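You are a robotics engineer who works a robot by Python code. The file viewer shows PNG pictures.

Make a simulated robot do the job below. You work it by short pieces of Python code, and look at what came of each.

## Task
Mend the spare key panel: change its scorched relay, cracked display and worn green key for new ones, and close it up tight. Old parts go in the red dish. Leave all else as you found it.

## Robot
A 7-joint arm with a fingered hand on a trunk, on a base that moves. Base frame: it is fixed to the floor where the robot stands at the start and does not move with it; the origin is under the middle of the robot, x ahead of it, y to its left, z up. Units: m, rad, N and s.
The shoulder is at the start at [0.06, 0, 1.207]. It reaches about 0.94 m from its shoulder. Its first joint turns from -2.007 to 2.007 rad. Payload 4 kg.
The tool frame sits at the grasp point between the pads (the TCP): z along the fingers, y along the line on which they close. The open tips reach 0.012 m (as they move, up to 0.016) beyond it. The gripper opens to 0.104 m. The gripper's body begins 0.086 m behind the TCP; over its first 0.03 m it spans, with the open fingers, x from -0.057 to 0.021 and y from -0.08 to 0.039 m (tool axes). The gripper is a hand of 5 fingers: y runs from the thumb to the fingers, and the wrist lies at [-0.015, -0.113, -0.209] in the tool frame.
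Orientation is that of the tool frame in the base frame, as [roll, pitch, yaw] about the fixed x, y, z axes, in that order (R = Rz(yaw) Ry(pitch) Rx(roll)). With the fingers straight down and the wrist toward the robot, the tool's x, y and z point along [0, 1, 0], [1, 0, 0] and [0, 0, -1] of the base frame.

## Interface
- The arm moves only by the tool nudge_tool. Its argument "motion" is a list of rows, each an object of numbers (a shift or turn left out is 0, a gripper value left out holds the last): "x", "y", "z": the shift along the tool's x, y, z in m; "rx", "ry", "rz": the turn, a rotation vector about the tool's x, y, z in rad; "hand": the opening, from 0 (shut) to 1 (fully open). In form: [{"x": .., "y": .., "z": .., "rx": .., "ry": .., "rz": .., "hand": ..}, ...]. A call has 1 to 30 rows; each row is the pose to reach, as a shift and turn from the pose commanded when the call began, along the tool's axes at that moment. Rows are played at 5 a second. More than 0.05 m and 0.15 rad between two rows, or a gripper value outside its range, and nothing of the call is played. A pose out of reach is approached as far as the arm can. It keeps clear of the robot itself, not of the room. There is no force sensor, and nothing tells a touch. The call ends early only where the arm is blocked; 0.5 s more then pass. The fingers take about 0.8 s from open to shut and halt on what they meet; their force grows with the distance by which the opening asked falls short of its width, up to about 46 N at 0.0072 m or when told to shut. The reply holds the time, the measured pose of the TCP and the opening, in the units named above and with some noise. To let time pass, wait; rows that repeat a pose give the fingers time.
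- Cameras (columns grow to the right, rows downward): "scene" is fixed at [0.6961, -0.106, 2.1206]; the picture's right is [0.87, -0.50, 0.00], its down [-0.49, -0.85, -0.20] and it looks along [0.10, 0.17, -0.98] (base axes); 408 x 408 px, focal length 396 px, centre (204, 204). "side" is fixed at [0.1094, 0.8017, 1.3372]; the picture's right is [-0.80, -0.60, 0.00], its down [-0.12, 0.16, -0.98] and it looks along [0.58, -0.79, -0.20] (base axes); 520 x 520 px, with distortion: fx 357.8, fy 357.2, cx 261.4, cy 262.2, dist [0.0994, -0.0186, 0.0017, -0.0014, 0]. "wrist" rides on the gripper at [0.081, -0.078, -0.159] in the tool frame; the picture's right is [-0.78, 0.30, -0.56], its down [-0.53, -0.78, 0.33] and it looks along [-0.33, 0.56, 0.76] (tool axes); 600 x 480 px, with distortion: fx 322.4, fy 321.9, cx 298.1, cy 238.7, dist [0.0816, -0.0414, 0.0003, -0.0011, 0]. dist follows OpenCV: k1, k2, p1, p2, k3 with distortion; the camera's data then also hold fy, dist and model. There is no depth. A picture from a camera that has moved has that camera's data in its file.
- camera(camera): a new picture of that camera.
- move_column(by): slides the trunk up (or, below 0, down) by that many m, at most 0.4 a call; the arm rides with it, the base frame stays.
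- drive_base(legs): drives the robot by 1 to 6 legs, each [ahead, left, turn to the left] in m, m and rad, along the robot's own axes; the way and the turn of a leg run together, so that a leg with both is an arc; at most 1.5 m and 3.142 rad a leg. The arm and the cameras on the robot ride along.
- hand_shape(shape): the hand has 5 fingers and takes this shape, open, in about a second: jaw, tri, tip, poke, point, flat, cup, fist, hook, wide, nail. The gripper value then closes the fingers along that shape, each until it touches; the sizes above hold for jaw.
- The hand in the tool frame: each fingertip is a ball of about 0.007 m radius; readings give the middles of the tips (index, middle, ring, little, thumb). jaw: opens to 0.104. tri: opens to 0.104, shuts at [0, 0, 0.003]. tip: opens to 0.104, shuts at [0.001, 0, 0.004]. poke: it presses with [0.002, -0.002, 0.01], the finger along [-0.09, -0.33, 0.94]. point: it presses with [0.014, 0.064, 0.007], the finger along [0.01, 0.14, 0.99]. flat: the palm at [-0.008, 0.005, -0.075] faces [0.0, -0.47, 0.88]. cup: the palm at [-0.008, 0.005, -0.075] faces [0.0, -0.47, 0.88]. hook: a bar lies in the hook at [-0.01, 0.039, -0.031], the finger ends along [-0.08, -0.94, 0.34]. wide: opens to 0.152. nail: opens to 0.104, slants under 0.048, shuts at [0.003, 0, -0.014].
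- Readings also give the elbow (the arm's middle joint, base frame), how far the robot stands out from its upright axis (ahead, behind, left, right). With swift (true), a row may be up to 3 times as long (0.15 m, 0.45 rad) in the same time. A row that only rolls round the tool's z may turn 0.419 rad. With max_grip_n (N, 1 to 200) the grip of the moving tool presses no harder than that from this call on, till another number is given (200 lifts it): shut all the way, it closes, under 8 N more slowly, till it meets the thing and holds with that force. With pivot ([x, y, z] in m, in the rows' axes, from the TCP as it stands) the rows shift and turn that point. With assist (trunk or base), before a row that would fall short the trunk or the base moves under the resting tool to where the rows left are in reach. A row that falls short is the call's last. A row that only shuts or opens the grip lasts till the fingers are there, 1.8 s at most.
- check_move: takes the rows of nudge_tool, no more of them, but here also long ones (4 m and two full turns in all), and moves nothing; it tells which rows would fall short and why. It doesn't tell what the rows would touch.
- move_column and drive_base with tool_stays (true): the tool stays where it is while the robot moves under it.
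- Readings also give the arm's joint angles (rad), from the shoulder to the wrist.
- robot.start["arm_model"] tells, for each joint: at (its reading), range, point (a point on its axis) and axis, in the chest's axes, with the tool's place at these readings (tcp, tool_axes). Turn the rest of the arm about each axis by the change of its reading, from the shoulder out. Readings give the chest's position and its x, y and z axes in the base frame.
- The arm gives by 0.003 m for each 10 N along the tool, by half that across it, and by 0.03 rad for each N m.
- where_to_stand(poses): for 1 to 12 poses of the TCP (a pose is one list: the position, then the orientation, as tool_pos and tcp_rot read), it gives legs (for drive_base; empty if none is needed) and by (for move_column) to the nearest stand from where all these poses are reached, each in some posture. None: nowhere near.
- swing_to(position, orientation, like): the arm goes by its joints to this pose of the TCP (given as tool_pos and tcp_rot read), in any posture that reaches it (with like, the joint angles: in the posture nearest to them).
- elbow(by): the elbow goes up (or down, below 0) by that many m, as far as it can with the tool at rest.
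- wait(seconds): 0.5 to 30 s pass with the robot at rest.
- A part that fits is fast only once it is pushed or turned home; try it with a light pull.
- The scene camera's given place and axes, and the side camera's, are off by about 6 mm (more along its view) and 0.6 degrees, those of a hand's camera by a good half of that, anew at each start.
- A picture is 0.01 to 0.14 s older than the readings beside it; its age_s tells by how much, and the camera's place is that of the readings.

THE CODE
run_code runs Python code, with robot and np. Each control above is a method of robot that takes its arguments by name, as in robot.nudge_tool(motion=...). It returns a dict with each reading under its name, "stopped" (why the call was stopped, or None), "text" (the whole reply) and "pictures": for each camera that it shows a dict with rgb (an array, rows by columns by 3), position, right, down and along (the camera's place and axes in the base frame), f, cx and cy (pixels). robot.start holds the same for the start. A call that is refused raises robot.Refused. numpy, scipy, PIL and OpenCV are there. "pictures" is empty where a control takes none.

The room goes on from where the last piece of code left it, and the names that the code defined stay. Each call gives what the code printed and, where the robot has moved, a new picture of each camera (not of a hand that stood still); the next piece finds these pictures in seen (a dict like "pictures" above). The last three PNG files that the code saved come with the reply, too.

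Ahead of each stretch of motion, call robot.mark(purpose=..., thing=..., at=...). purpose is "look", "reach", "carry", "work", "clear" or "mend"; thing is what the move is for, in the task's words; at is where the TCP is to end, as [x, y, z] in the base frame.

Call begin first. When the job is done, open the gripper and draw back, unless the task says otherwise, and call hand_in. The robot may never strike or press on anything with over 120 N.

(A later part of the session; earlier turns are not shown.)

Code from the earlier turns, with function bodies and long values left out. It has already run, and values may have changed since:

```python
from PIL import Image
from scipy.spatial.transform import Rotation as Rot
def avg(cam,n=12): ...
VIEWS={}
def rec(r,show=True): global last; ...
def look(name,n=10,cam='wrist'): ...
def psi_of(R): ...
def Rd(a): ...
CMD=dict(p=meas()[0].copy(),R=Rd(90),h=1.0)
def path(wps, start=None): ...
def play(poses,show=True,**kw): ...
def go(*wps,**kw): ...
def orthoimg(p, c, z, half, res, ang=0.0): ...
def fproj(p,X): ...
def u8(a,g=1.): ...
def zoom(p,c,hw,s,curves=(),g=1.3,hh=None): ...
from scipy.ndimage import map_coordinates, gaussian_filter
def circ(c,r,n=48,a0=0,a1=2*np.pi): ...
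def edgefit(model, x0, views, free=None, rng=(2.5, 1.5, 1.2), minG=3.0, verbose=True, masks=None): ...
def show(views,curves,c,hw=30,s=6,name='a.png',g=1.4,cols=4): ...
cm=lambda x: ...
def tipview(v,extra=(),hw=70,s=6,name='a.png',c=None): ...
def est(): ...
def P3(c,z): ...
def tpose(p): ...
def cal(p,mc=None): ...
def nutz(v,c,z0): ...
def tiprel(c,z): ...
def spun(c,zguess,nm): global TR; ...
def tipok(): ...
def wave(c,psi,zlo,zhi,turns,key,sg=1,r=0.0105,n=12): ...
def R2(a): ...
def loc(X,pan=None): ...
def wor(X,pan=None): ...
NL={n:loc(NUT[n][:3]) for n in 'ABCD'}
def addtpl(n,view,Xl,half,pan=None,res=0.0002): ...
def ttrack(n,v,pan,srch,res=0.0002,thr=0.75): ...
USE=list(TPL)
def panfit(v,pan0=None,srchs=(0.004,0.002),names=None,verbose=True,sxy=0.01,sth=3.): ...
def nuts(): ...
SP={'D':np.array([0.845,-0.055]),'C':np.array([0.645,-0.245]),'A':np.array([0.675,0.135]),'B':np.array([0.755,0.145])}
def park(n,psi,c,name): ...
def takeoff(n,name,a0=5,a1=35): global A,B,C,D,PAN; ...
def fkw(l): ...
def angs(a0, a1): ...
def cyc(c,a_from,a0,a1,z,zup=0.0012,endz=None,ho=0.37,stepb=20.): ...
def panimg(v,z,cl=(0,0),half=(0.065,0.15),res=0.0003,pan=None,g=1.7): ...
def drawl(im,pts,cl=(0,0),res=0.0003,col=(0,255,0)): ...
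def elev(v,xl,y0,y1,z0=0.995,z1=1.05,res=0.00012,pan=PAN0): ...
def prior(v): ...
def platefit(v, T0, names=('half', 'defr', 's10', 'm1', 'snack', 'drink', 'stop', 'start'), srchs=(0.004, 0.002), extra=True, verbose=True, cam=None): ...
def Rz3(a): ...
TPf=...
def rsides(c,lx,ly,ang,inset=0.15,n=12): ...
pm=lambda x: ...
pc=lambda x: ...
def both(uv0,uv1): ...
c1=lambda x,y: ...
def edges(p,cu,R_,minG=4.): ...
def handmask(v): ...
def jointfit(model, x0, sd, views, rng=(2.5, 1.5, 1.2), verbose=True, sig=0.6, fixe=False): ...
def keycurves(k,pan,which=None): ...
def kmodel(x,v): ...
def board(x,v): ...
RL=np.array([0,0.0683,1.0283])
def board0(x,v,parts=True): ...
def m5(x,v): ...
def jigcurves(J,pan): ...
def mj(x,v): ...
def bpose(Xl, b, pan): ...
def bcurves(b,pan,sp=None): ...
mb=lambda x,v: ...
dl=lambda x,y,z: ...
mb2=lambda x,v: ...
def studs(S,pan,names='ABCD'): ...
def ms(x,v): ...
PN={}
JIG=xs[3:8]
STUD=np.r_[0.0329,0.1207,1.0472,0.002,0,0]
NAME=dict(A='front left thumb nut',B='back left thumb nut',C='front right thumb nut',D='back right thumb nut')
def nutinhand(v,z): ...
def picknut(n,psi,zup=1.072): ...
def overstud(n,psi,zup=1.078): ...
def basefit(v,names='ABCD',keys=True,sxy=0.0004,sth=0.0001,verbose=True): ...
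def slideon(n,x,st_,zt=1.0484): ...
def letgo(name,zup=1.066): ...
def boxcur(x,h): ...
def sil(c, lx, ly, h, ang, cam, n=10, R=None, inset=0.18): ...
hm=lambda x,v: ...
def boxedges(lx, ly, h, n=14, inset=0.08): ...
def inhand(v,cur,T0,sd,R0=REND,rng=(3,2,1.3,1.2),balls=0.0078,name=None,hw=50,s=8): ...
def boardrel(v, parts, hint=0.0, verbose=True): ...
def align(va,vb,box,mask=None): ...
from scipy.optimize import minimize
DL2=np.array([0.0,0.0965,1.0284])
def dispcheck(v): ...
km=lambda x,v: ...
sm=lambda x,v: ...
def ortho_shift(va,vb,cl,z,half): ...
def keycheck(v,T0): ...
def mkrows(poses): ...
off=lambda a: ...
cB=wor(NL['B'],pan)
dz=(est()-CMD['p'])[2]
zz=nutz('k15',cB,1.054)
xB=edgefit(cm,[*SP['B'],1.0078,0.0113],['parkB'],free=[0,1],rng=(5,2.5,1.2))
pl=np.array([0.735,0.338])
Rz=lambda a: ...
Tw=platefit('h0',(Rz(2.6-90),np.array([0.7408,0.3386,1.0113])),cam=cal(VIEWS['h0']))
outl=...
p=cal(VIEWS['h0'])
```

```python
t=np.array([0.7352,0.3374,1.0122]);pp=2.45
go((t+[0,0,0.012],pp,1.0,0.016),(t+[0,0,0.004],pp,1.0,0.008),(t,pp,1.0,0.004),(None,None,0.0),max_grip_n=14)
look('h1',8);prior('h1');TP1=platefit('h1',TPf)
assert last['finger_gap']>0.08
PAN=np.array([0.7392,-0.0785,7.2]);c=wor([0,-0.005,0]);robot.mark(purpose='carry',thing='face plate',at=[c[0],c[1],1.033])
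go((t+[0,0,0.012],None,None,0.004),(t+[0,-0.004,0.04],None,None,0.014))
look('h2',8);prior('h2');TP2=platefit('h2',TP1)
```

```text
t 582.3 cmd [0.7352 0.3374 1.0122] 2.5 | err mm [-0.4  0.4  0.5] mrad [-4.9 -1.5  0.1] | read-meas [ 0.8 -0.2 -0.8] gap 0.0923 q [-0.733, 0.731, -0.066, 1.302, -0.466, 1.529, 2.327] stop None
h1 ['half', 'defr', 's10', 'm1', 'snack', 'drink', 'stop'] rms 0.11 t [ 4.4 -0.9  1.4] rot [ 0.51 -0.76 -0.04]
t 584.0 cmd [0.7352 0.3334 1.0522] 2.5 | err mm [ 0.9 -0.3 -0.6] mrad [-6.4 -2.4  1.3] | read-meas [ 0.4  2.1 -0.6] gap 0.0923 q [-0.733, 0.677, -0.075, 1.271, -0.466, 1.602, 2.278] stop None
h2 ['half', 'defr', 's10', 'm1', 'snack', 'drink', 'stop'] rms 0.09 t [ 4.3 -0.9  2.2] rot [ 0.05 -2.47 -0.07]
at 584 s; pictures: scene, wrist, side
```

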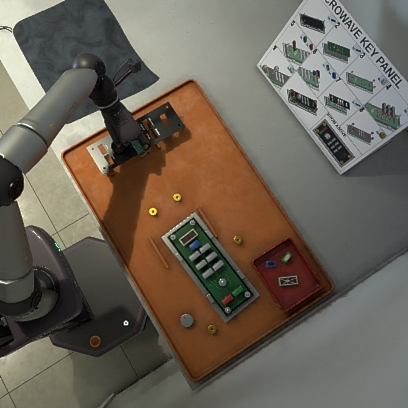

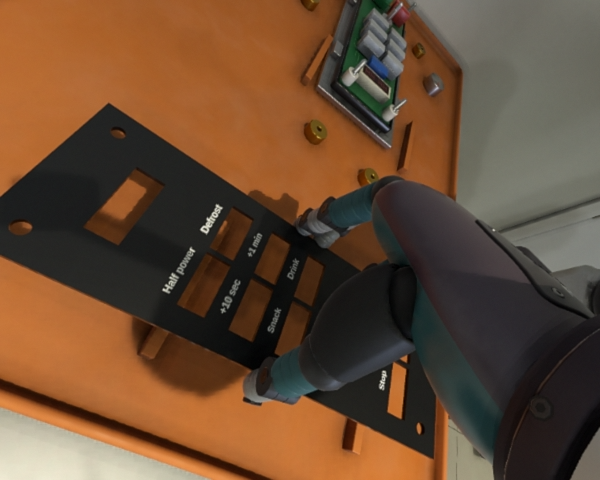

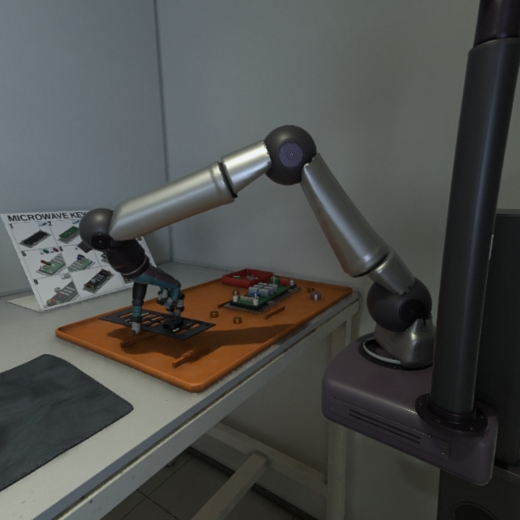

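```python
def platepose(TP,pan,ztop):
    Rt=Rz(pan[2])@TP[0].T;return np.r_[pan[:2],ztop]-Rt@TP[1],Rt
pt,Rt=platepose(TP2,PAN,1.068);print(pt,psi_of(Rt))
Rmid=Rz(25-90)@TP2[0].T
go((P3([0.7352,0.29],1.082),Rz(8-90)@TP2[0].T,None,0.025,0.1),(P3(pt[:2]+np.array([0,0.03]),1.088),Rt,None,0.03,0.11),(pt+[0,0.004,0.01],Rt,None,0.015),(pt,Rt,None,0.006),(None,None,None))
look('h3',14);prior('h3');TP3=platefit('h3',TP2)
```

```text
[ 0.7406 -0.0827  1.0701] 97.13517014911444
t 589.7 cmd [ 0.7406 -0.0827  1.0701] 97.1 | err mm [-0.1 -0.2 -1. ] mrad [-0.1 -5.4  1.4] | read-meas [0.4 0.2 0.7] gap 0.091 q [0.492, 0.284, -0.106, 1.813, 0.787, 0.693, -1.23] stop None
h3 ['half', 'defr', 's10', 'm1', 'snack', 'drink', 'stop'] rms 0.11 t [ 4.1 -1.2  1.7] rot [-0.35  4.32  0.08]
at 590 s; pictures: scene, wrist, side
```

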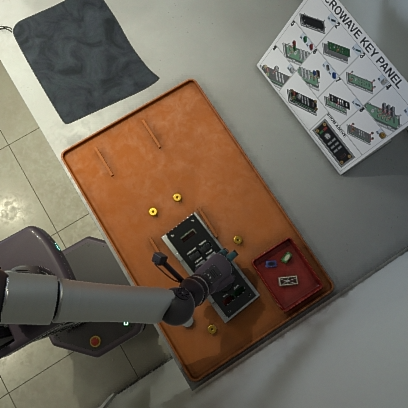

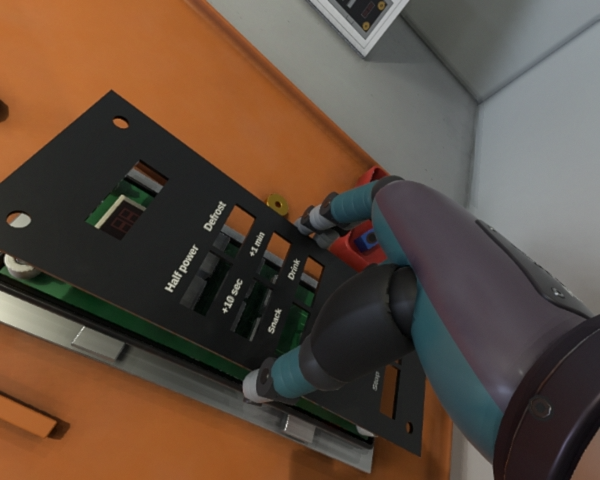

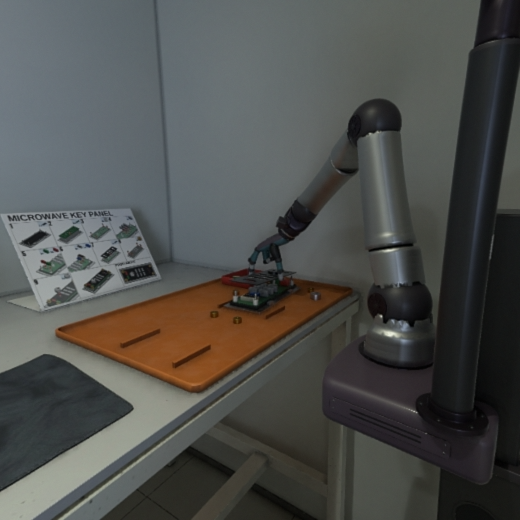

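```python
print(JIG,STUD)
for v in['k13','k14','k15','parkB','h0','h1']:
    try:print(v,basefit(v,names='ACD' if v[0]=='k' else 'ABCD',sxy=0.0015,sth=0.0005))
    except Exception as ex:print(v,ex)
look('h3b',14);prior('h3b');TP3b=platefit('h3b',TP3)
```

```text
[0.0006 0.0005 1.0037 0.1201 0.2883] [0.0329 0.1207 1.0472 0.002  0.     0.    ]
joint [738.86 -78.57   6.89] n [176] med 0.24
k13 [ 0.7389 -0.0786  6.8906]
joint [739.71 -78.16   7.45] n [89] med 0.19
k14 [ 0.7397 -0.0782  7.4462]
joint [739.48 -78.11   7.29] n [91] med 0.25
k15 [ 0.7395 -0.0781  7.2938]
joint [739.28 -77.86   7.35] n [35] med 0.17
parkB [ 0.7393 -0.0779  7.3531]
joint [737.92 -81.02   7.15] n [213] med 0.17
h0 [ 0.7379 -0.081   7.1522]
joint [738.2  -81.51   7.16] n [156] med 0.17
h1 [ 0.7382 -0.0815  7.1625]
h3b ['half', 'defr', 's10', 'm1', 'snack', 'drink', 'stop'] rms 0.11 t [ 4.1 -1.2  1.7] rot [-0.02 -0.   -0.  ]
at 590 s; pictures: none, as the robot has not moved
```

```python
print({v:(VIEWS[v].get('pan'),VIEWS[v]['st']['cmd'][0]) for v in['f0','f1','f2','f3']})
pan1=VIEWS['f1'].get('pan');
if pan1 is None: pan1=panfit('f1',pan0=[0.7386,-0.0786,7.27],names=[n for n in USE if n!='crack'])
def oimg(v,pan,cl,z,half,res=0.0001): return orthoimg(cal(VIEWS[v]),wor([*cl,0],pan)[:2],z,half,res,np.radians(pan[2]))
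A_=oimg('f1',pan1,(-0.05,0),1.008,(0.025,0.16),0.00025);B_=oimg('h3',PAN,(-0.05,0),1.008,(0.025,0.16),0.00025)
Image.fromarray(u8(np.vstack([np.rot90(A_),np.rot90(B_)]),1.7)).save('a.png')
```

```text
{'f0': (array([ 0.7381, -0.0785,  7.3591]), array([ 0.7389, -0.0835,  1.062 ])), 'f1': (array([ 0.7389, -0.0786,  7.3002]), array([ 0.7392, -0.0832,  1.033 ])), 'f2': (array([ 0.7382, -0.0786,  7.3233]), array([ 0.7392, -0.0832,  1.033 ])), 'f3': (None, array([ 0.7392, -0.0832,  1.041 ]))}
at 590 s; pictures: a.png
```

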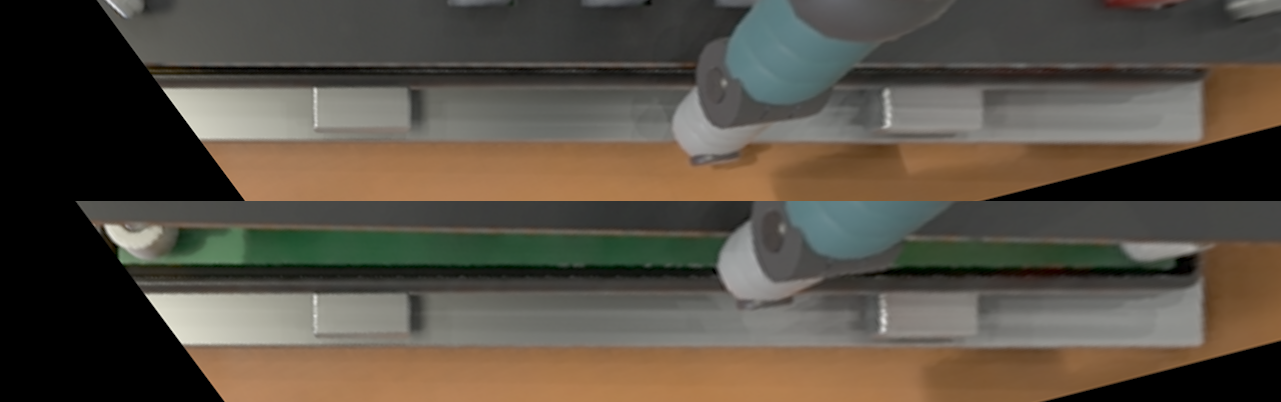

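```python
from scipy.ndimage import gaussian_filter as gf
def reg(va,pa,vb,pb,cl,z,half):
    A=oimg(va,pa,cl,z,half).mean(2);B=oimg(vb,pb,cl,z,half).mean(2)
    A=gf(A,3)-gf(A,15);B=gf(B,3)-gf(B,15);m=25;ys,xs=np.mgrid[m:A.shape[0]-m,m:A.shape[1]-m];a=A[ys,xs]
    f=lambda y:-np.corrcoef(a.ravel(),map_coordinates(B,[ys+y[1],xs+y[0]],order=1).ravel())[0,1]+1e-6*(y@y)
    r=minimize(f,[0,0],method='Nelder-Mead',options=dict(initial_simplex=[[0,0],[4,0],[0,4]],xatol=0.05));return np.array([r.x[0]*0.1,-r.x[1]*0.1,-r.fun])
def panreg(v,pan,verbose=True):
    for it in range(2):
        o=[((-0.056,0.070),reg('f1',pan1,v,pan,(-0.056,0.070),1.0105,(0.0095,0.018))),((-0.058,-0.141),reg('f1',pan1,v,pan,(-0.058,-0.141),1.0037,(0.009,0.010))),((-0.056,-0.072),reg('f1',pan1,v,pan,(-0.056,-0.072),1.0105,(0.0095,0.018)))]
        if verbose:print([np.round(a[1],2) for a in o])
        A=[];b=[]
        for (x_,y_),s_ in o:A+=[[1,0,-y_],[0,1,x_]];b+=[s_[0]*1e-3,s_[1]*1e-3]
        W=np.array([1,1,1,0.5,0.6,0.3]);u=np.linalg.lstsq(np.array(A)*W[:,None],np.array(b)*W,rcond=None)[0]
        pan=np.r_[pan[:2]+R2(pan[2])@u[:2],pan[2]+np.degrees(u[2])]
    return pan
def holes(v,TP,pan):
    tp,R=tpose(VIEWS[v]);out={n:loc(tp+R@(TP[0]@np.r_[NL[n][:2],0]+TP[1]),pan) for n in 'ABCD'}
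    print({n:(np.round((out[n][:2]-NL[n][:2])*1e3,2).tolist(),round(out[n][2],4)) for n in out});return out
pan3=panreg('h3',PAN);print(pan3,tpose(VIEWS['h3'])[0]-CMD['p']);holes('h3',TP3,pan3)
# same measure on the seated plate, as a check of the zero
TPf2=platefit('f2',TPf);pf2=panreg('f2',pan1);holes('f2',TPf2,pf2)
TPf3=platefit('f3',TPf);prior('f3') if 'e' not in VIEWS['f3'] else None;pf3=panreg('f3',pan1);holes('f3',TPf3,pf3);
```

```text
[array([-0.97,  0.01,  0.95]), array([-0.57,  0.99,  0.52]), array([-1.02,  0.71,  0.91])]
[array([ 0.04, -0.23,  0.95]), array([0.07, 0.73, 0.51]), array([-0.26,  0.47,  0.91])]
[ 0.7383 -0.0783  7.2985] [ 0.0003 -0.0009 -0.0004]
{'A': ([0.82, -1.74], np.float64(1.0767)), 'B': ([0.81, -1.83], np.float64(1.0774)), 'C': ([0.7, -1.07], np.float64(1.0587)), 'D': ([0.69, -1.16], np.float64(1.0594))}
f2 ['half', 'defr', 's10', 'm1', 'snack', 'drink', 'stop'] rms 0.09 t [ 5.2 -1.2  0.7] rot [ 0.26 -0.54 -0.12]
[array([0.11, 0.08, 0.99]), array([ 0.11, -0.13,  0.98]), array([ 0.02, -0.16,  0.97])]
[array([0.01, 0.05, 0.99]), array([ 0.02, -0.16,  0.98]), array([-0.07, -0.18,  0.97])]
{'A': ([-1.35, 0.1], np.float64(1.0337)), 'B': ([-1.35, 0.31], np.float64(1.0334)), 'C': ([-0.58, 0.11], np.float64(1.0327)), 'D': ([-0.59, 0.32], np.float64(1.0324))}
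f3 ['half', 'defr', 's10', 'm1', 'snack', 'drink', 'stop'] rms 0.12 t [ 5.2 -1.   1.4] rot [-0.4  -1.1  -0.28]
[array([0.25, 0.51, 0.98]), array([-0.98, -0.3 ,  0.65]), array([0.05, 0.22, 0.94])]
[array([-0.1 ,  0.19,  0.98]), array([-0.15, -0.63,  0.66]), array([ 0.49, -0.1 ,  0.93])]
{'A': ([-1.78, 0.41], np.float64(1.0392)), 'B': ([-1.78, 1.11], np.float64(1.0396)), 'C': ([0.77, 0.43], np.float64(1.0404)), 'D': ([0.76, 1.12], np.float64(1.0409))}
at 590 s; pictures: none, as the robot has not moved
```

```python
e=tpose(VIEWS['h3'])[0]-CMD['p'];eR=Rot.from_matrix(tpose(VIEWS['h3'])[1]@CMD['R'].T).as_rotvec();print(e,eR)
PAN=np.r_[pan3[:2],7.28]
pt,Rt=platepose(TP3,PAN,1.0548);pt=pt+dl(-0.0003,0,0)-np.r_[e[:2]*0.5,0];print(pt,psi_of(Rt))
go((pt+[0,0,0.008],Rt,None,0.004,0.03),(pt,Rt,None,0.003),(None,None,None))
look('h4',16);prior('h4');TP4=platefit('h4',TP3);pan4=panreg('h4',PAN);print(pan4);H4=holes('h4',TP4,pan4)
def holeview(v,TP,pan,name='a.png'):
    tp,R=tpose(VIEWS[v]);ims=[]
    for n in 'ABC':
        hc=(circ([*NL[n][:2],0],0.00375,24)@TP[0].T+TP[1])@R.T+tp
        ims.append(show([v],[hc,(circ([*wor(NL[n],pan)[:2],1.0472],0.002,16),(255,0,0))],[hc.mean(0)],hw=25,s=12,name=None,g=1.8))
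    Image.fromarray(np.hstack(ims)).save(name)
holeview('h4',TP4,pan4)
```

```text
[ 0.0003 -0.0009 -0.0004] [-0.0001 -0.0054  0.0014]
[ 0.7395 -0.0817  1.0567] 97.25807018619253
t 591.3 cmd [ 0.7395 -0.0817  1.0567] 97.3 | err mm [-0.1 -0.7 -0.1] mrad [-4.3 -0.2 -1.1] | read-meas [-1.   2.5  0.8] gap 0.091 q [0.459, 0.274, -0.101, 1.862, 0.756, 0.585, -1.241] stop None
h4 ['half', 'defr', 's10', 'm1', 'snack', 'drink', 'stop'] rms 0.1 t [ 4.1 -1.2  1.8] rot [-0.04  0.05 -0.02]
[array([-0.32,  0.06,  0.95]), array([-0.32, -0.36,  0.7 ]), array([-0.46, -0.23,  0.93])]
[array([0.  , 0.1 , 0.95]), array([ 0.04, -0.31,  0.7 ]), array([-0.13, -0.2 ,  0.93])]
[ 0.738  -0.0783  7.2848]
{'A': ([-0.33, 0.32], np.float64(1.0549)), 'B': ([-0.33, 0.27], np.float64(1.055)), 'C': ([-0.52, 0.33], np.float64(1.0557)), 'D': ([-0.52, 0.27], np.float64(1.0558))}
at 591 s; pictures: scene, wrist, side, a.png
```

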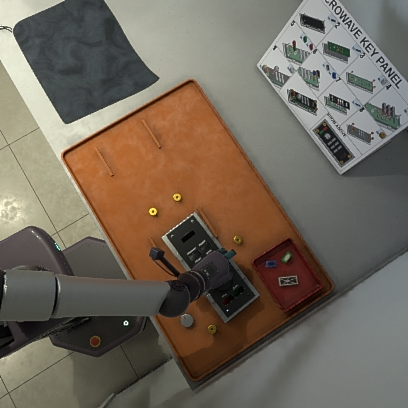

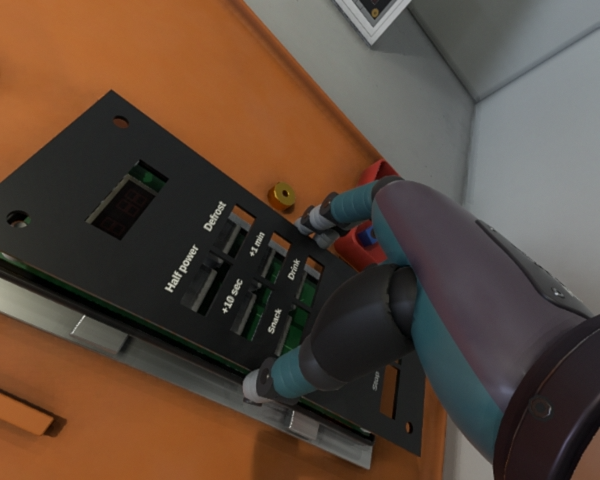

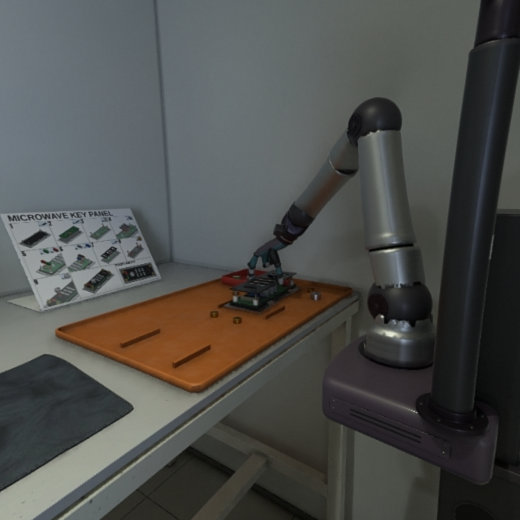

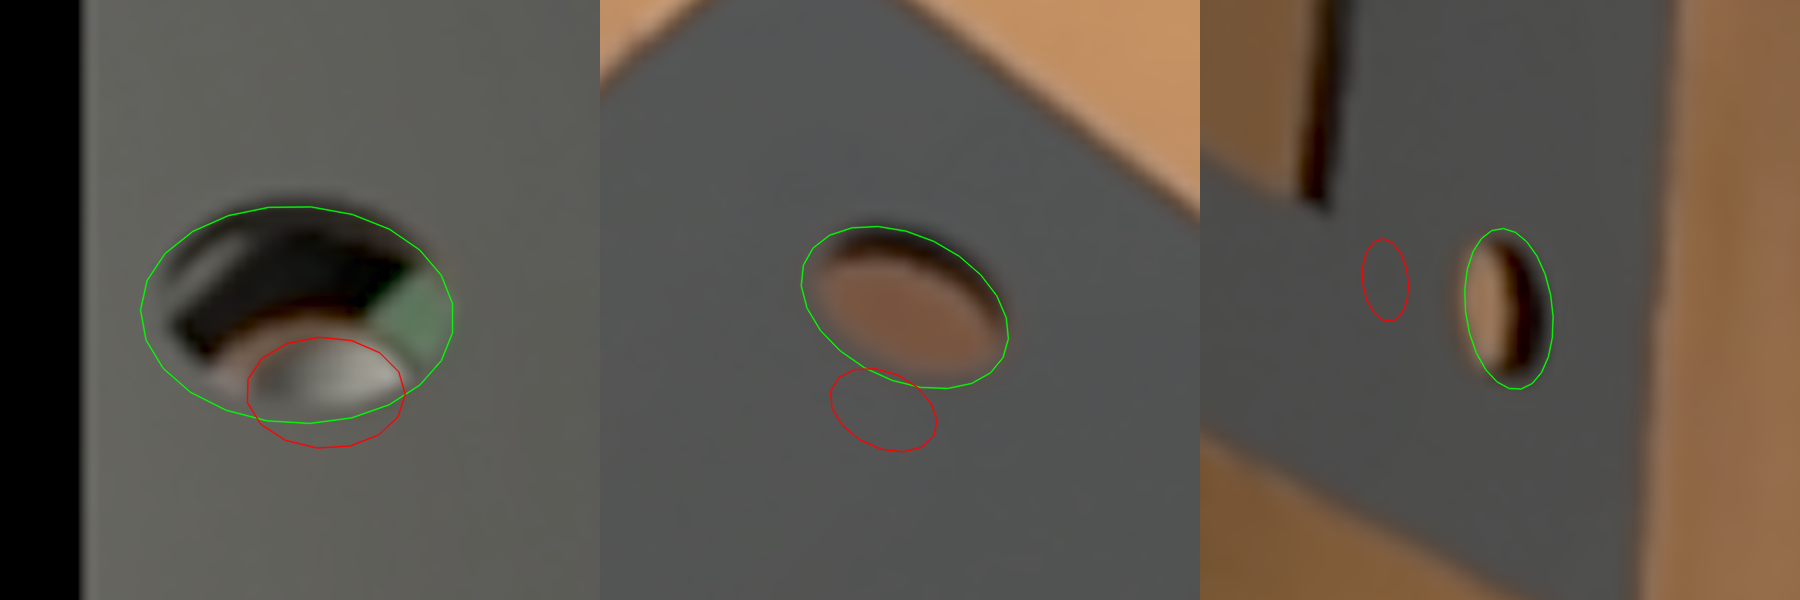

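```python
t=CMD['p']+dl(0.0002,-0.0002,0);robot.mark(purpose='work',thing='face plate',at=[t[0],t[1],1.0345])
go((t+[0,0,-0.012],None,None,0.002),(None,None,None))
look('h5',12);prior('h5');TP5=platefit('h5',TP4);pan5=panreg('h5',PAN,False);print(pan5);H5=holes('h5',TP5,pan5);holeview('h5',TP5,pan5)
```

```text
t 593.3 cmd [ 0.7398 -0.0819  1.0447] 97.3 | err mm [0.7 0.2 0. ] mrad [-4.4 -1.5 -2.9] | read-meas [-0.8  1.4  0.5] gap 0.091 q [0.471, 0.293, -0.087, 1.878, 0.789, 0.559, -1.279] stop None
h5 ['half', 'defr', 's10', 'm1', 'snack', 'drink', 'stop'] rms 0.11 t [ 4.3 -1.9  2.2] rot [ 0.35 -2.53 -0.16]
[ 0.7389 -0.0778  7.3369]
{'A': ([-0.93, 0.02], np.float64(1.0373)), 'B': ([-0.93, -0.07], np.float64(1.037)), 'C': ([-1.2, 0.29], np.float64(1.0488)), 'D': ([-1.2, 0.21], np.float64(1.0485))}
at 593 s; pictures: scene, wrist, side, a.png
```

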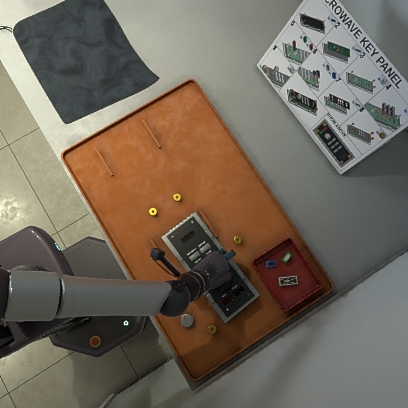

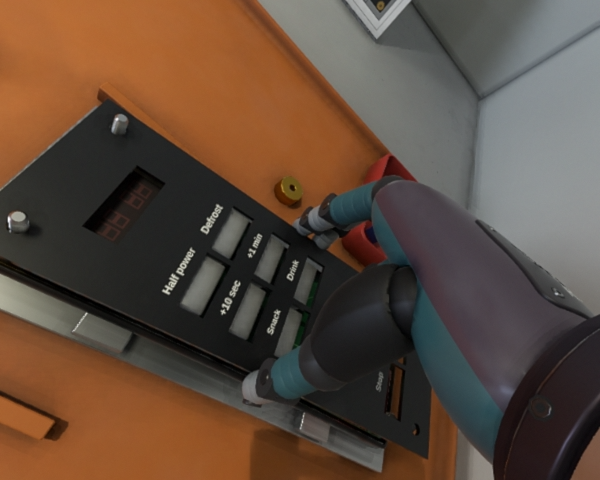

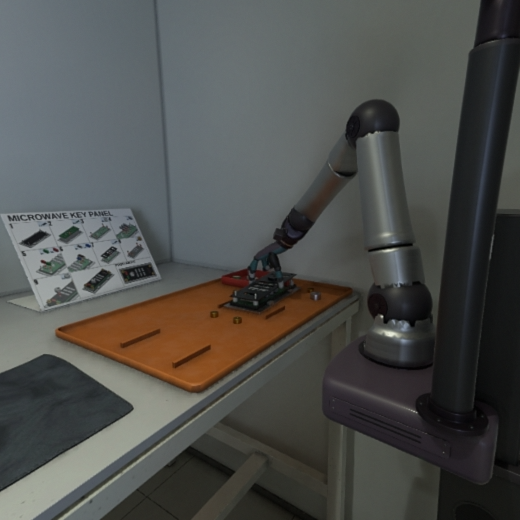

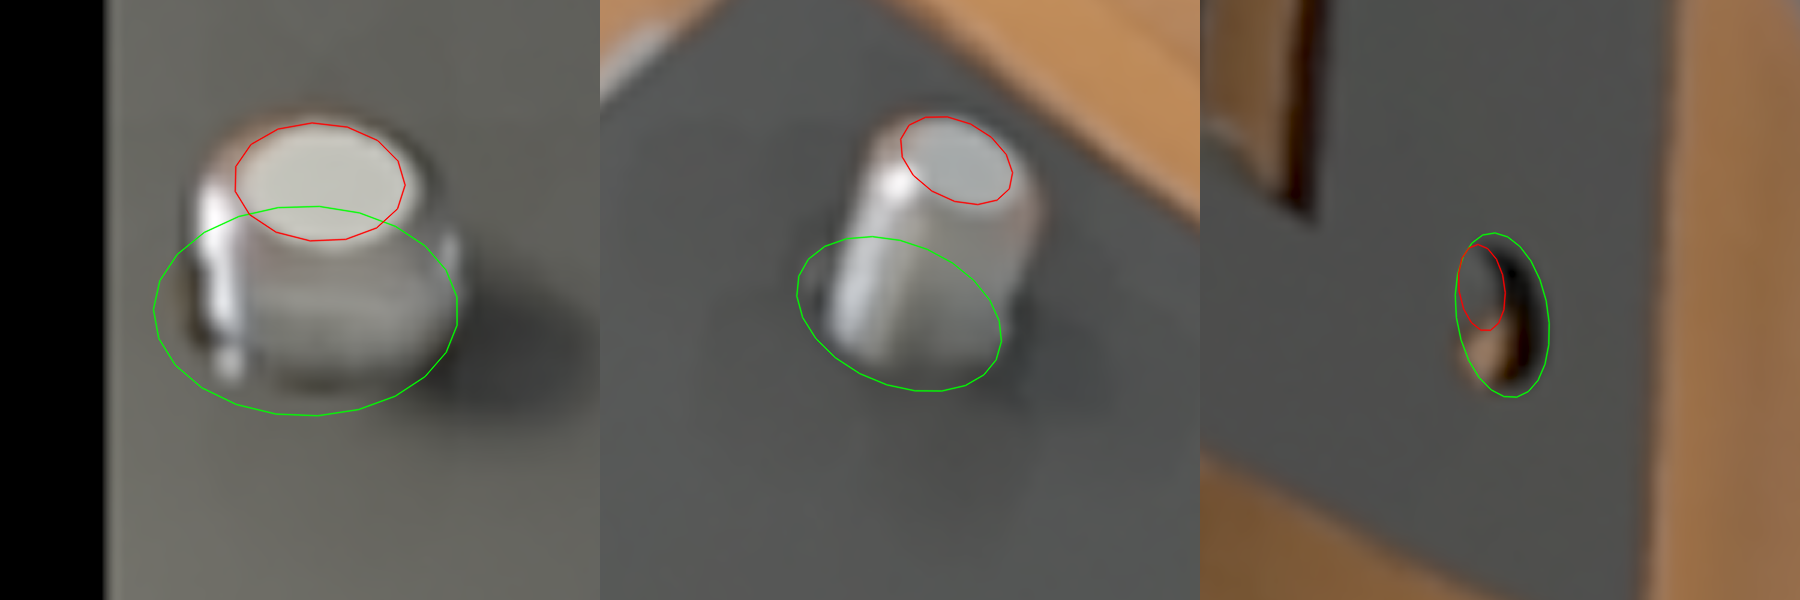

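```python
t=CMD['p']+dl(0.0012,-0.0002,0);Rt2=Rz(0.08)@CMD['R']
go((t,Rt2,None,0.002),(t+[0,0,-0.004],None,None,0.0014),(None,None,None))
look('h6',12);prior('h6');TP6=platefit('h6',TP5,srchs=(0.005,0.003,0.002));pan6=panreg('h6',PAN,False);print(pan6);H6=holes('h6',TP6,pan6);holeview('h6',TP6,pan6)
```

```text
t 594.5 cmd [ 0.741  -0.0819  1.0407] 97.3 | err mm [ 0.7 -1.1  1.5] mrad [-7.3 -2.2 -2. ] | read-meas [ 0.5  2.2 -1.8] gap 0.0908 q [0.475, 0.302, -0.082, 1.878, 0.799, 0.552, -1.293] stop None
h6 ['half', 'defr', 's10', 'm1', 'snack', 'drink', 'stop'] rms 0.11 t [ 4.3 -1.9  2. ] rot [-0.09  1.63  0.12]
[ 0.7395 -0.0793  7.1079]
{'A': ([-0.09, 0.45], np.float64(1.0368)), 'B': ([-0.09, 0.66], np.float64(1.0366)), 'C': ([0.69, 0.51], np.float64(1.0422)), 'D': ([0.69, 0.72], np.float64(1.042))}
at 594 s; pictures: scene, wrist, side, a.png
```

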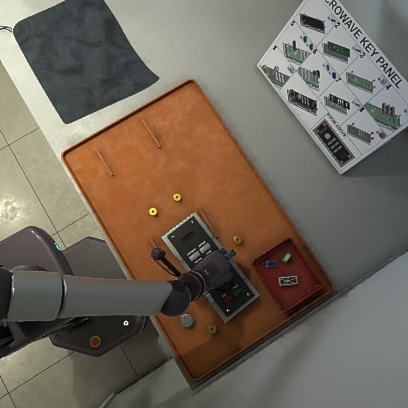

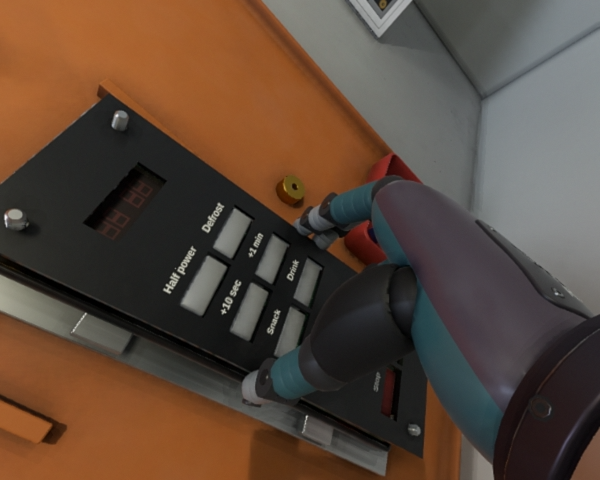

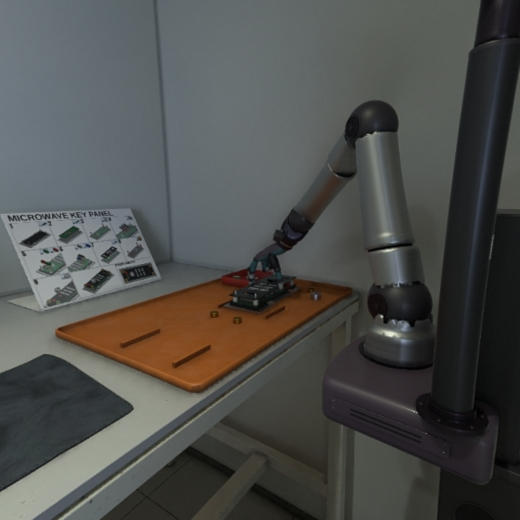

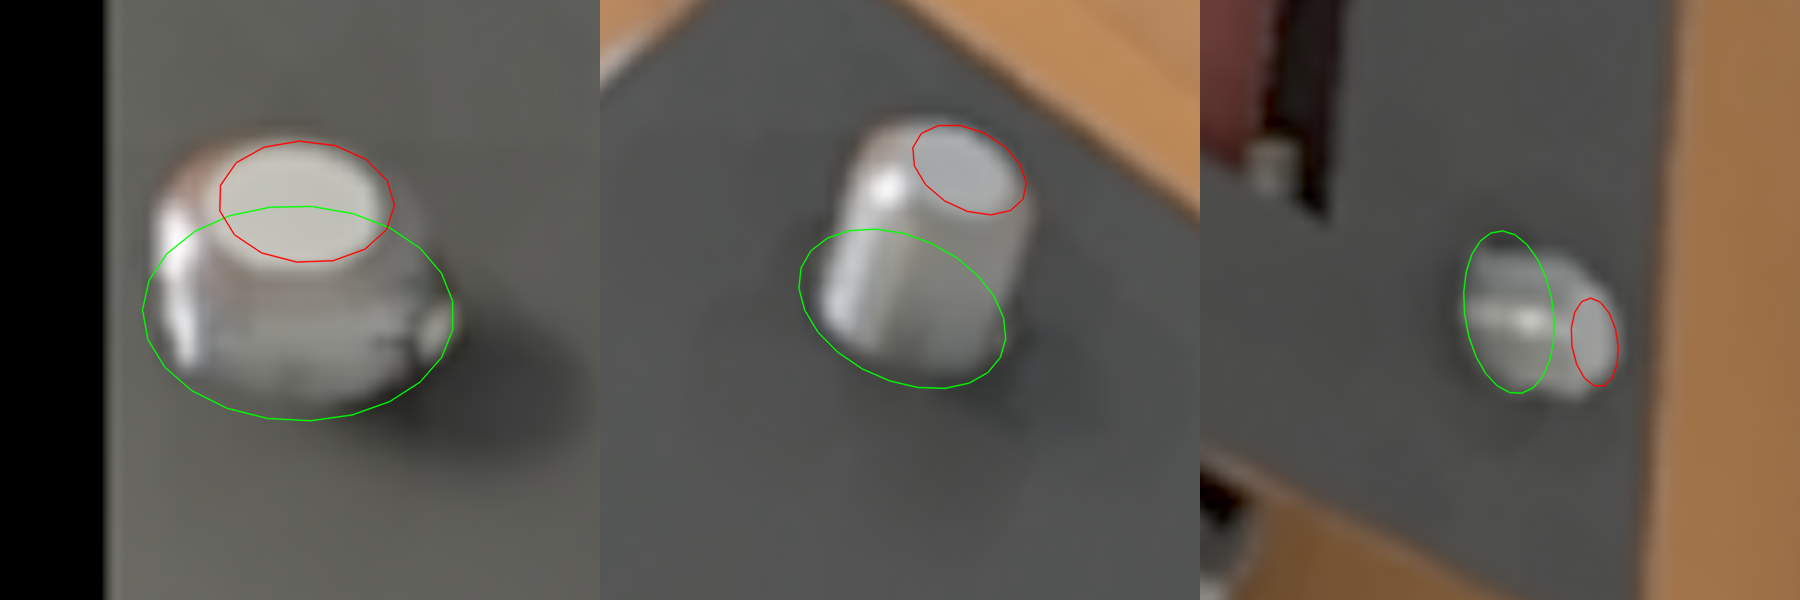

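```python
t=CMD['p']+dl(-0.0004,0,0)
go((P3(t,1.0335),None,None,0.0018),(None,None,None))
look('h7',12);prior('h7');TP7=platefit('h7',TP6,srchs=(0.005,0.003,0.002));pan7=panreg('h7',PAN,False);print(pan7);H7=holes('h7',TP7,pan7)
Image.fromarray(np.hstack([u8(VIEWS[v]['f32'],1.5) for v in['f2','h7']])).save('a.png')
```

```text
t 595.5 cmd [ 0.7406 -0.082   1.0335] 97.3 | err mm [0.3 0.2 1.2] mrad [-4.9 -0.9 -3. ] | read-meas [-1.2  0.5  0. ] gap 0.0908 q [0.483, 0.311, -0.072, 1.888, 0.819, 0.536, -1.318] stop None
h7 ['half', 'defr', 's10', 'm1', 'snack', 'drink', 'stop'] rms 0.09 t [ 4.3 -1.8  1.4] rot [ 0.1   1.72 -0.01]
[ 0.7386 -0.0786  7.154 ]
{'A': ([-0.64, 0.33], np.float64(1.0347)), 'B': ([-0.64, 0.45], np.float64(1.0344)), 'C': ([-0.21, 0.34], np.float64(1.0323)), 'D': ([-0.21, 0.47], np.float64(1.032))}
at 596 s; pictures: scene, wrist, side, a.png
```

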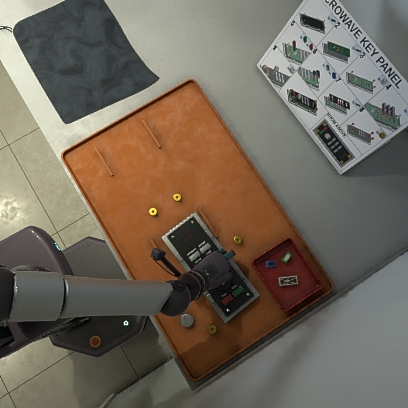

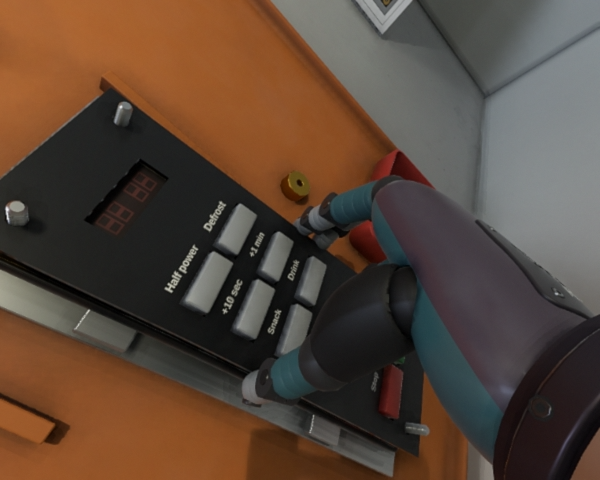

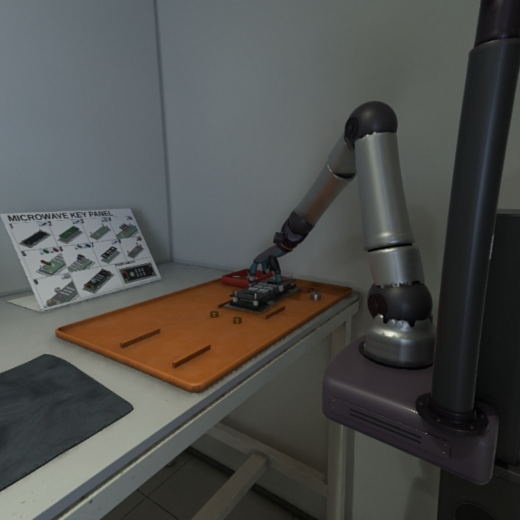

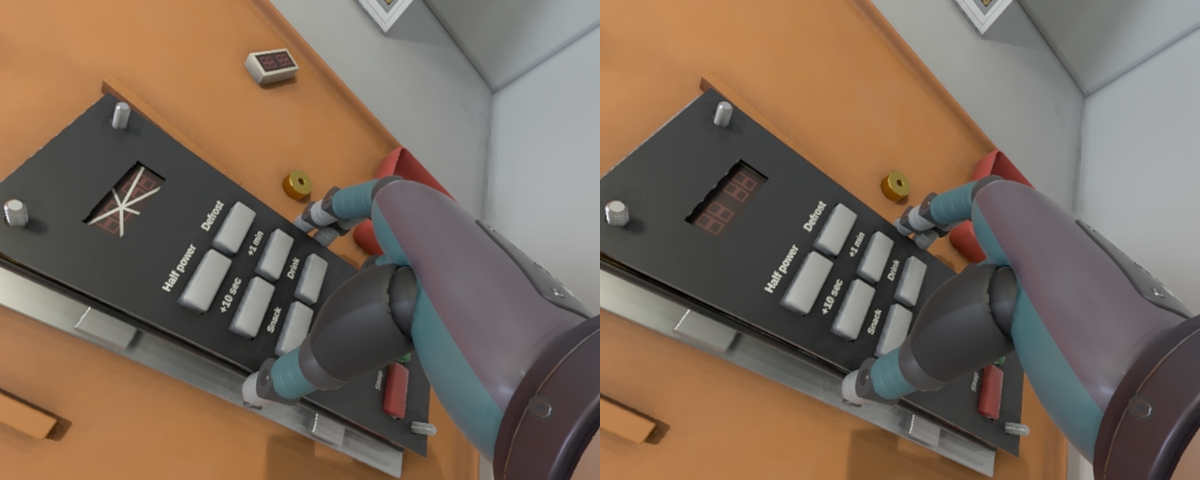

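```python
robot.mark(purpose='clear',thing='face plate',at=[t[0],t[1],1.07])
play([(CMD['p'],CMD['R'],1.0)]+path([(P3(t,1.048),None,1.0,0.008),(P3(t+[0.006,0.002,0],1.07),Rd(95),0.95,0.022)],start=(CMD['p'],CMD['R'],1.0)))
look('h8',12);prior('h8')
USE=[n for n in USE if n!='crack'];print(USE)
PAN=panfit('h8',sxy=0.001,sth=0.3)
Tw=platefit('h8',(Rz(PAN[2]),np.r_[PAN[:2],1.0327]),cam=cal(VIEWS['h8']));Tw0=platefit('f0',(Rz(7.3),np.array([0.7384,-0.0785,1.0327])),cam=cal(VIEWS['f0']))
def studfit(v,n,pan):
    c=wor(NL[n],pan);return edgefit(lambda x:[circ(x[:3],x[3],16)],[c[0],c[1],1.0472,0.0021],[v],free=[0,1],rng=(2.5,1.5,1.2),verbose=False)
for n in 'ABC':print(n,studfit('h8',n,PAN)[:2],wor(NL[n])[:2])
```

```text
t 597.8 cmd [ 0.7466 -0.08    1.07  ] 95.0 | err mm [ 0.2 -1.1 -0.8] mrad [-0.2  0.3  3.6] | read-meas [-0.3  0.6  0. ] gap 0.0945 q [0.44, 0.272, -0.12, 1.819, 0.712, 0.632, -1.134] stop None
['half', 'defr', 's10', 'm1', 'snack', 'drink', 'start', 'stop']
h8 panel [738.9 -79.1] 7.25 ['half', 'defr', 's10', 'm1', 'snack', 'drink'] rms 0.14
h8 ['half', 'defr', 's10', 'm1', 'snack', 'drink'] rms 0.1 t [ 738.9  -79.1 1032.6] rot [0.82 0.11 0.13]
f0 ['half', 'defr', 's10', 'm1', 'snack', 'drink'] rms 0.08 t [ 738.6  -78.4 1032.6] rot [0.3  0.14 0.18]
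A [0.6914 0.0361] [0.691  0.0365]
B [0.7565 0.0444] [0.7563 0.0448]
C [ 0.7213 -0.2016] [ 0.7215 -0.203 ]
at 598 s; pictures: scene, wrist, side
```

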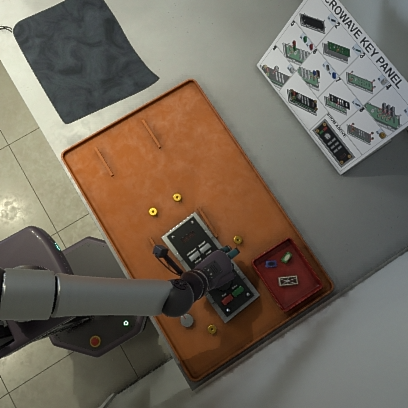

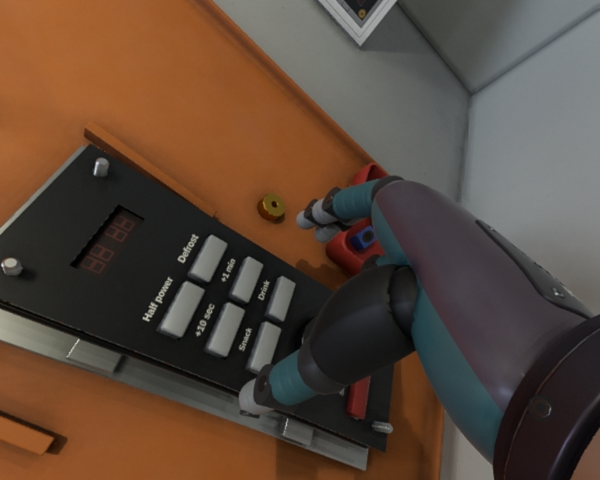

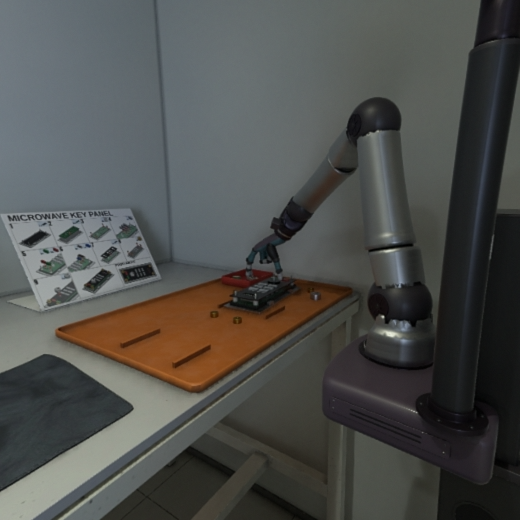

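```python
def endz(v,pan):
    # heights of the plate's two short edges and near long edge, with the plate's xy held by the labels
    T=platefit(v,(Rz(pan[2]),np.r_[pan[:2],1.0327]),cam=cal(VIEWS[v]),verbose=False);yaw=np.degrees(np.arctan2(T[0][1,0],T[0][0,0]))
    p=cal(VIEWS[v]);out=[]
    for y_,xs in((0.1335,(-0.04,0.04)),(-0.1335,(-0.044,-0.02))):
        f=lambda x:[np.c_[np.linspace(*xs,20),np.full(20,y_),np.zeros(20)]@Rz(yaw).T+np.r_[T[1][:2],x[0]]]
        out.append(edgefit(f,[1.0327],[v],rng=(3,2,1.2),verbose=False)[0])
    return out
for v in['f0','f1','h8']:print(v,endz(v,PAN))
ims=[]
for v in['f0','h8']:
    ims.append(np.hstack([show([v],[],[np.r_[wor(NL[n])[:2],1.038]],hw=28,s=8,name=None,g=1.8) for n in 'ABC']))
Image.fromarray(np.vstack(ims)).save('a.png')
sd4=avg('side',16);Image.fromarray(zoom(sd4,(265,293),45,14,g=2.2,hh=25)).save('b.png')
```

```text
f0 [np.float64(1.0334765187732011), np.float64(1.0326113542068807)]
f1 [np.float64(1.0335600211863818), np.float64(1.0325550015331244)]
h8 [np.float64(1.0343950340888592), np.float64(1.0314757385095454)]
at 598 s; pictures: a.png, b.png
```

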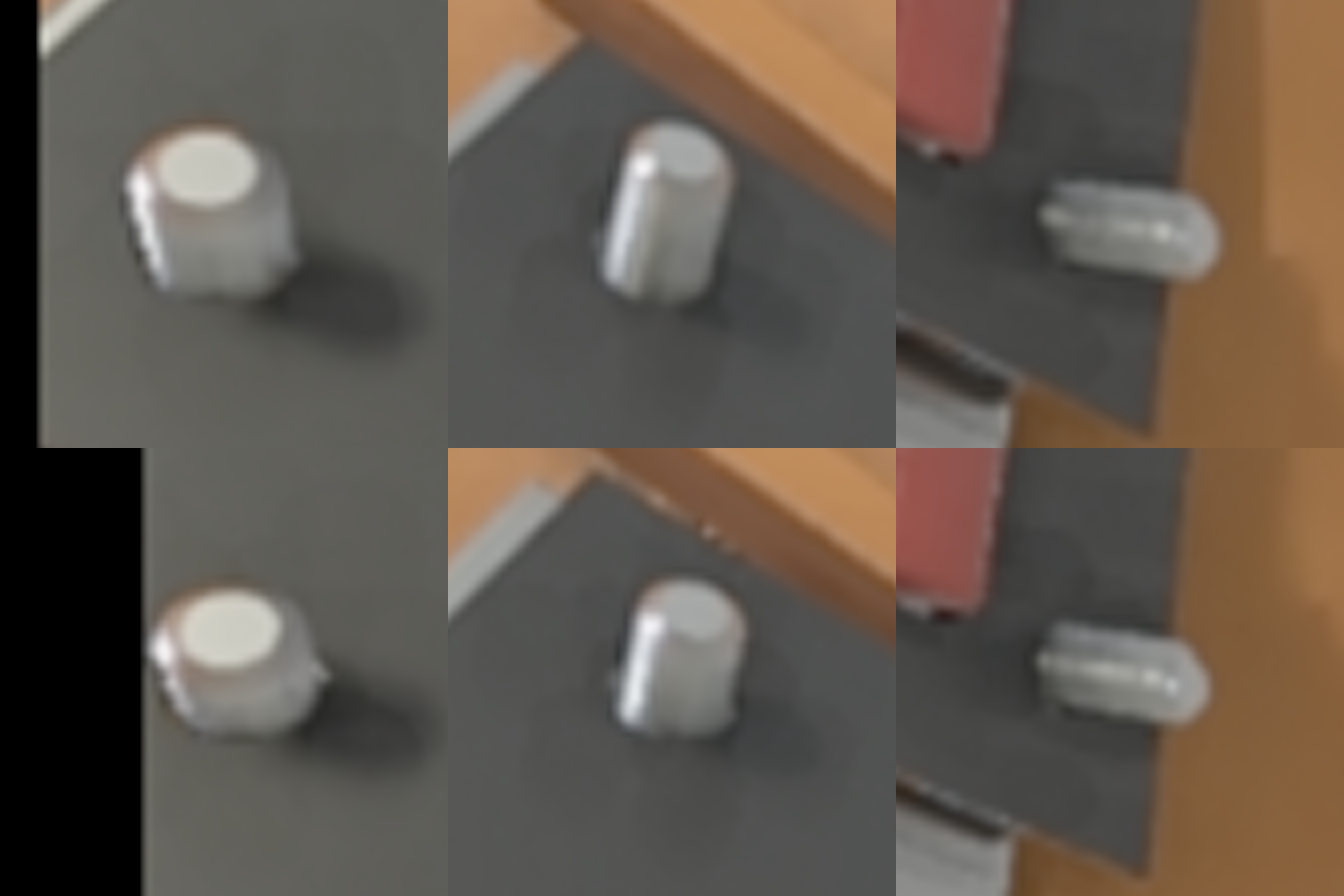

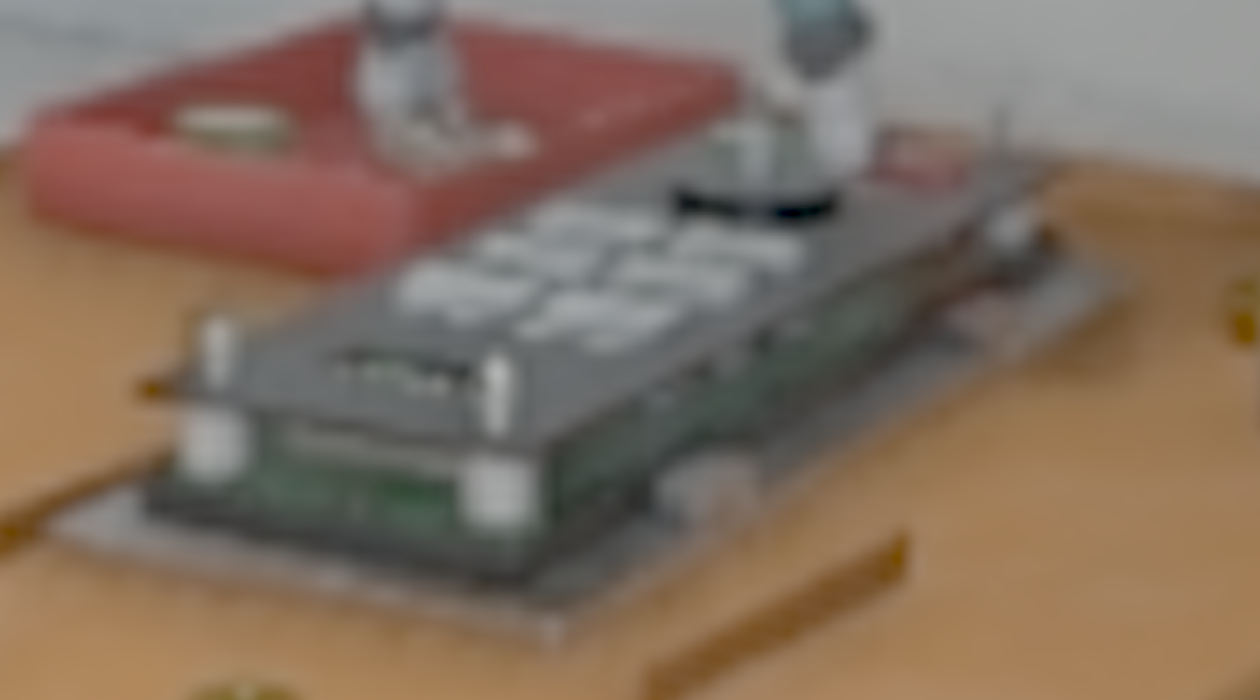

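```python
def partz(vs,name):
    out=[]
    for v in vs:
        pan=VIEWS[v].get('pan')
        if pan is None: pan=basefit(v,verbose=False)
        f=lambda x:[wor(cu,pan) for cu in rsides(x[:3],0.0437,0.0166,0)]
        x=edgefit(f,[0,0.0965,1.0284],[v],rng=(3,2,1.2),verbose=False)
        x2=edgefit(f,[0,0.0965,1.0284],[v],free=[2],rng=(3,2,1.2),verbose=False)
        g=lambda x:[circ([*wor(NL['A'],pan)[:2]+x[:2],x[2]],0.007,24)]
        xs=edgefit(g,[0,0,1.0293],[v],free=[2],rng=(2.5,1.5,1.2),verbose=False)
        print(v,name,'window free',x,'z only',round(x2[2],4),'spacer A',round(xs[2],4))
partz(['s0','s4','s11','u0','m4'],'old');partz(['g0','k13','k14','k15'],'new')
Image.fromarray(np.hstack([show([v],[wor(cu,VIEWS[v]['pan']) for cu in rsides(DL2,0.0437,0.0166,0)+rsides(RL,0.028,0.016,0)],[wor([0,0.085,1.028])],hw=75,s=4,name=None) for v in['g0','k13','k15']])).save('a.png')
```

```text
s0 old window free [-0.0001  0.0962  1.0285] z only 1.0286 spacer A 1.0293
s4 old window free [0.0003 0.0963 1.0283] z only 1.0294 spacer A 1.0289
s11 old window free [0.0004 0.0963 1.0287] z only 1.0295 spacer A 1.0299
u0 old window free [0.0001 0.0963 1.0282] z only 1.0286 spacer A 1.03
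m4 old window free [-0.      0.0962  1.0281] z only 1.0285 spacer A 1.0282
g0 new window free [0.0001 0.0962 1.0281] z only 1.0286 spacer A 1.0298
k13 new window free [0.0002 0.0967 1.0283] z only 1.028 spacer A 1.0295
k14 new window free [0.0003 0.0962 1.0282] z only 1.029 spacer A 1.0311
k15 new window free [0.0001 0.0962 1.0286] z only 1.0289 spacer A 1.0303
at 598 s; pictures: a.png
```

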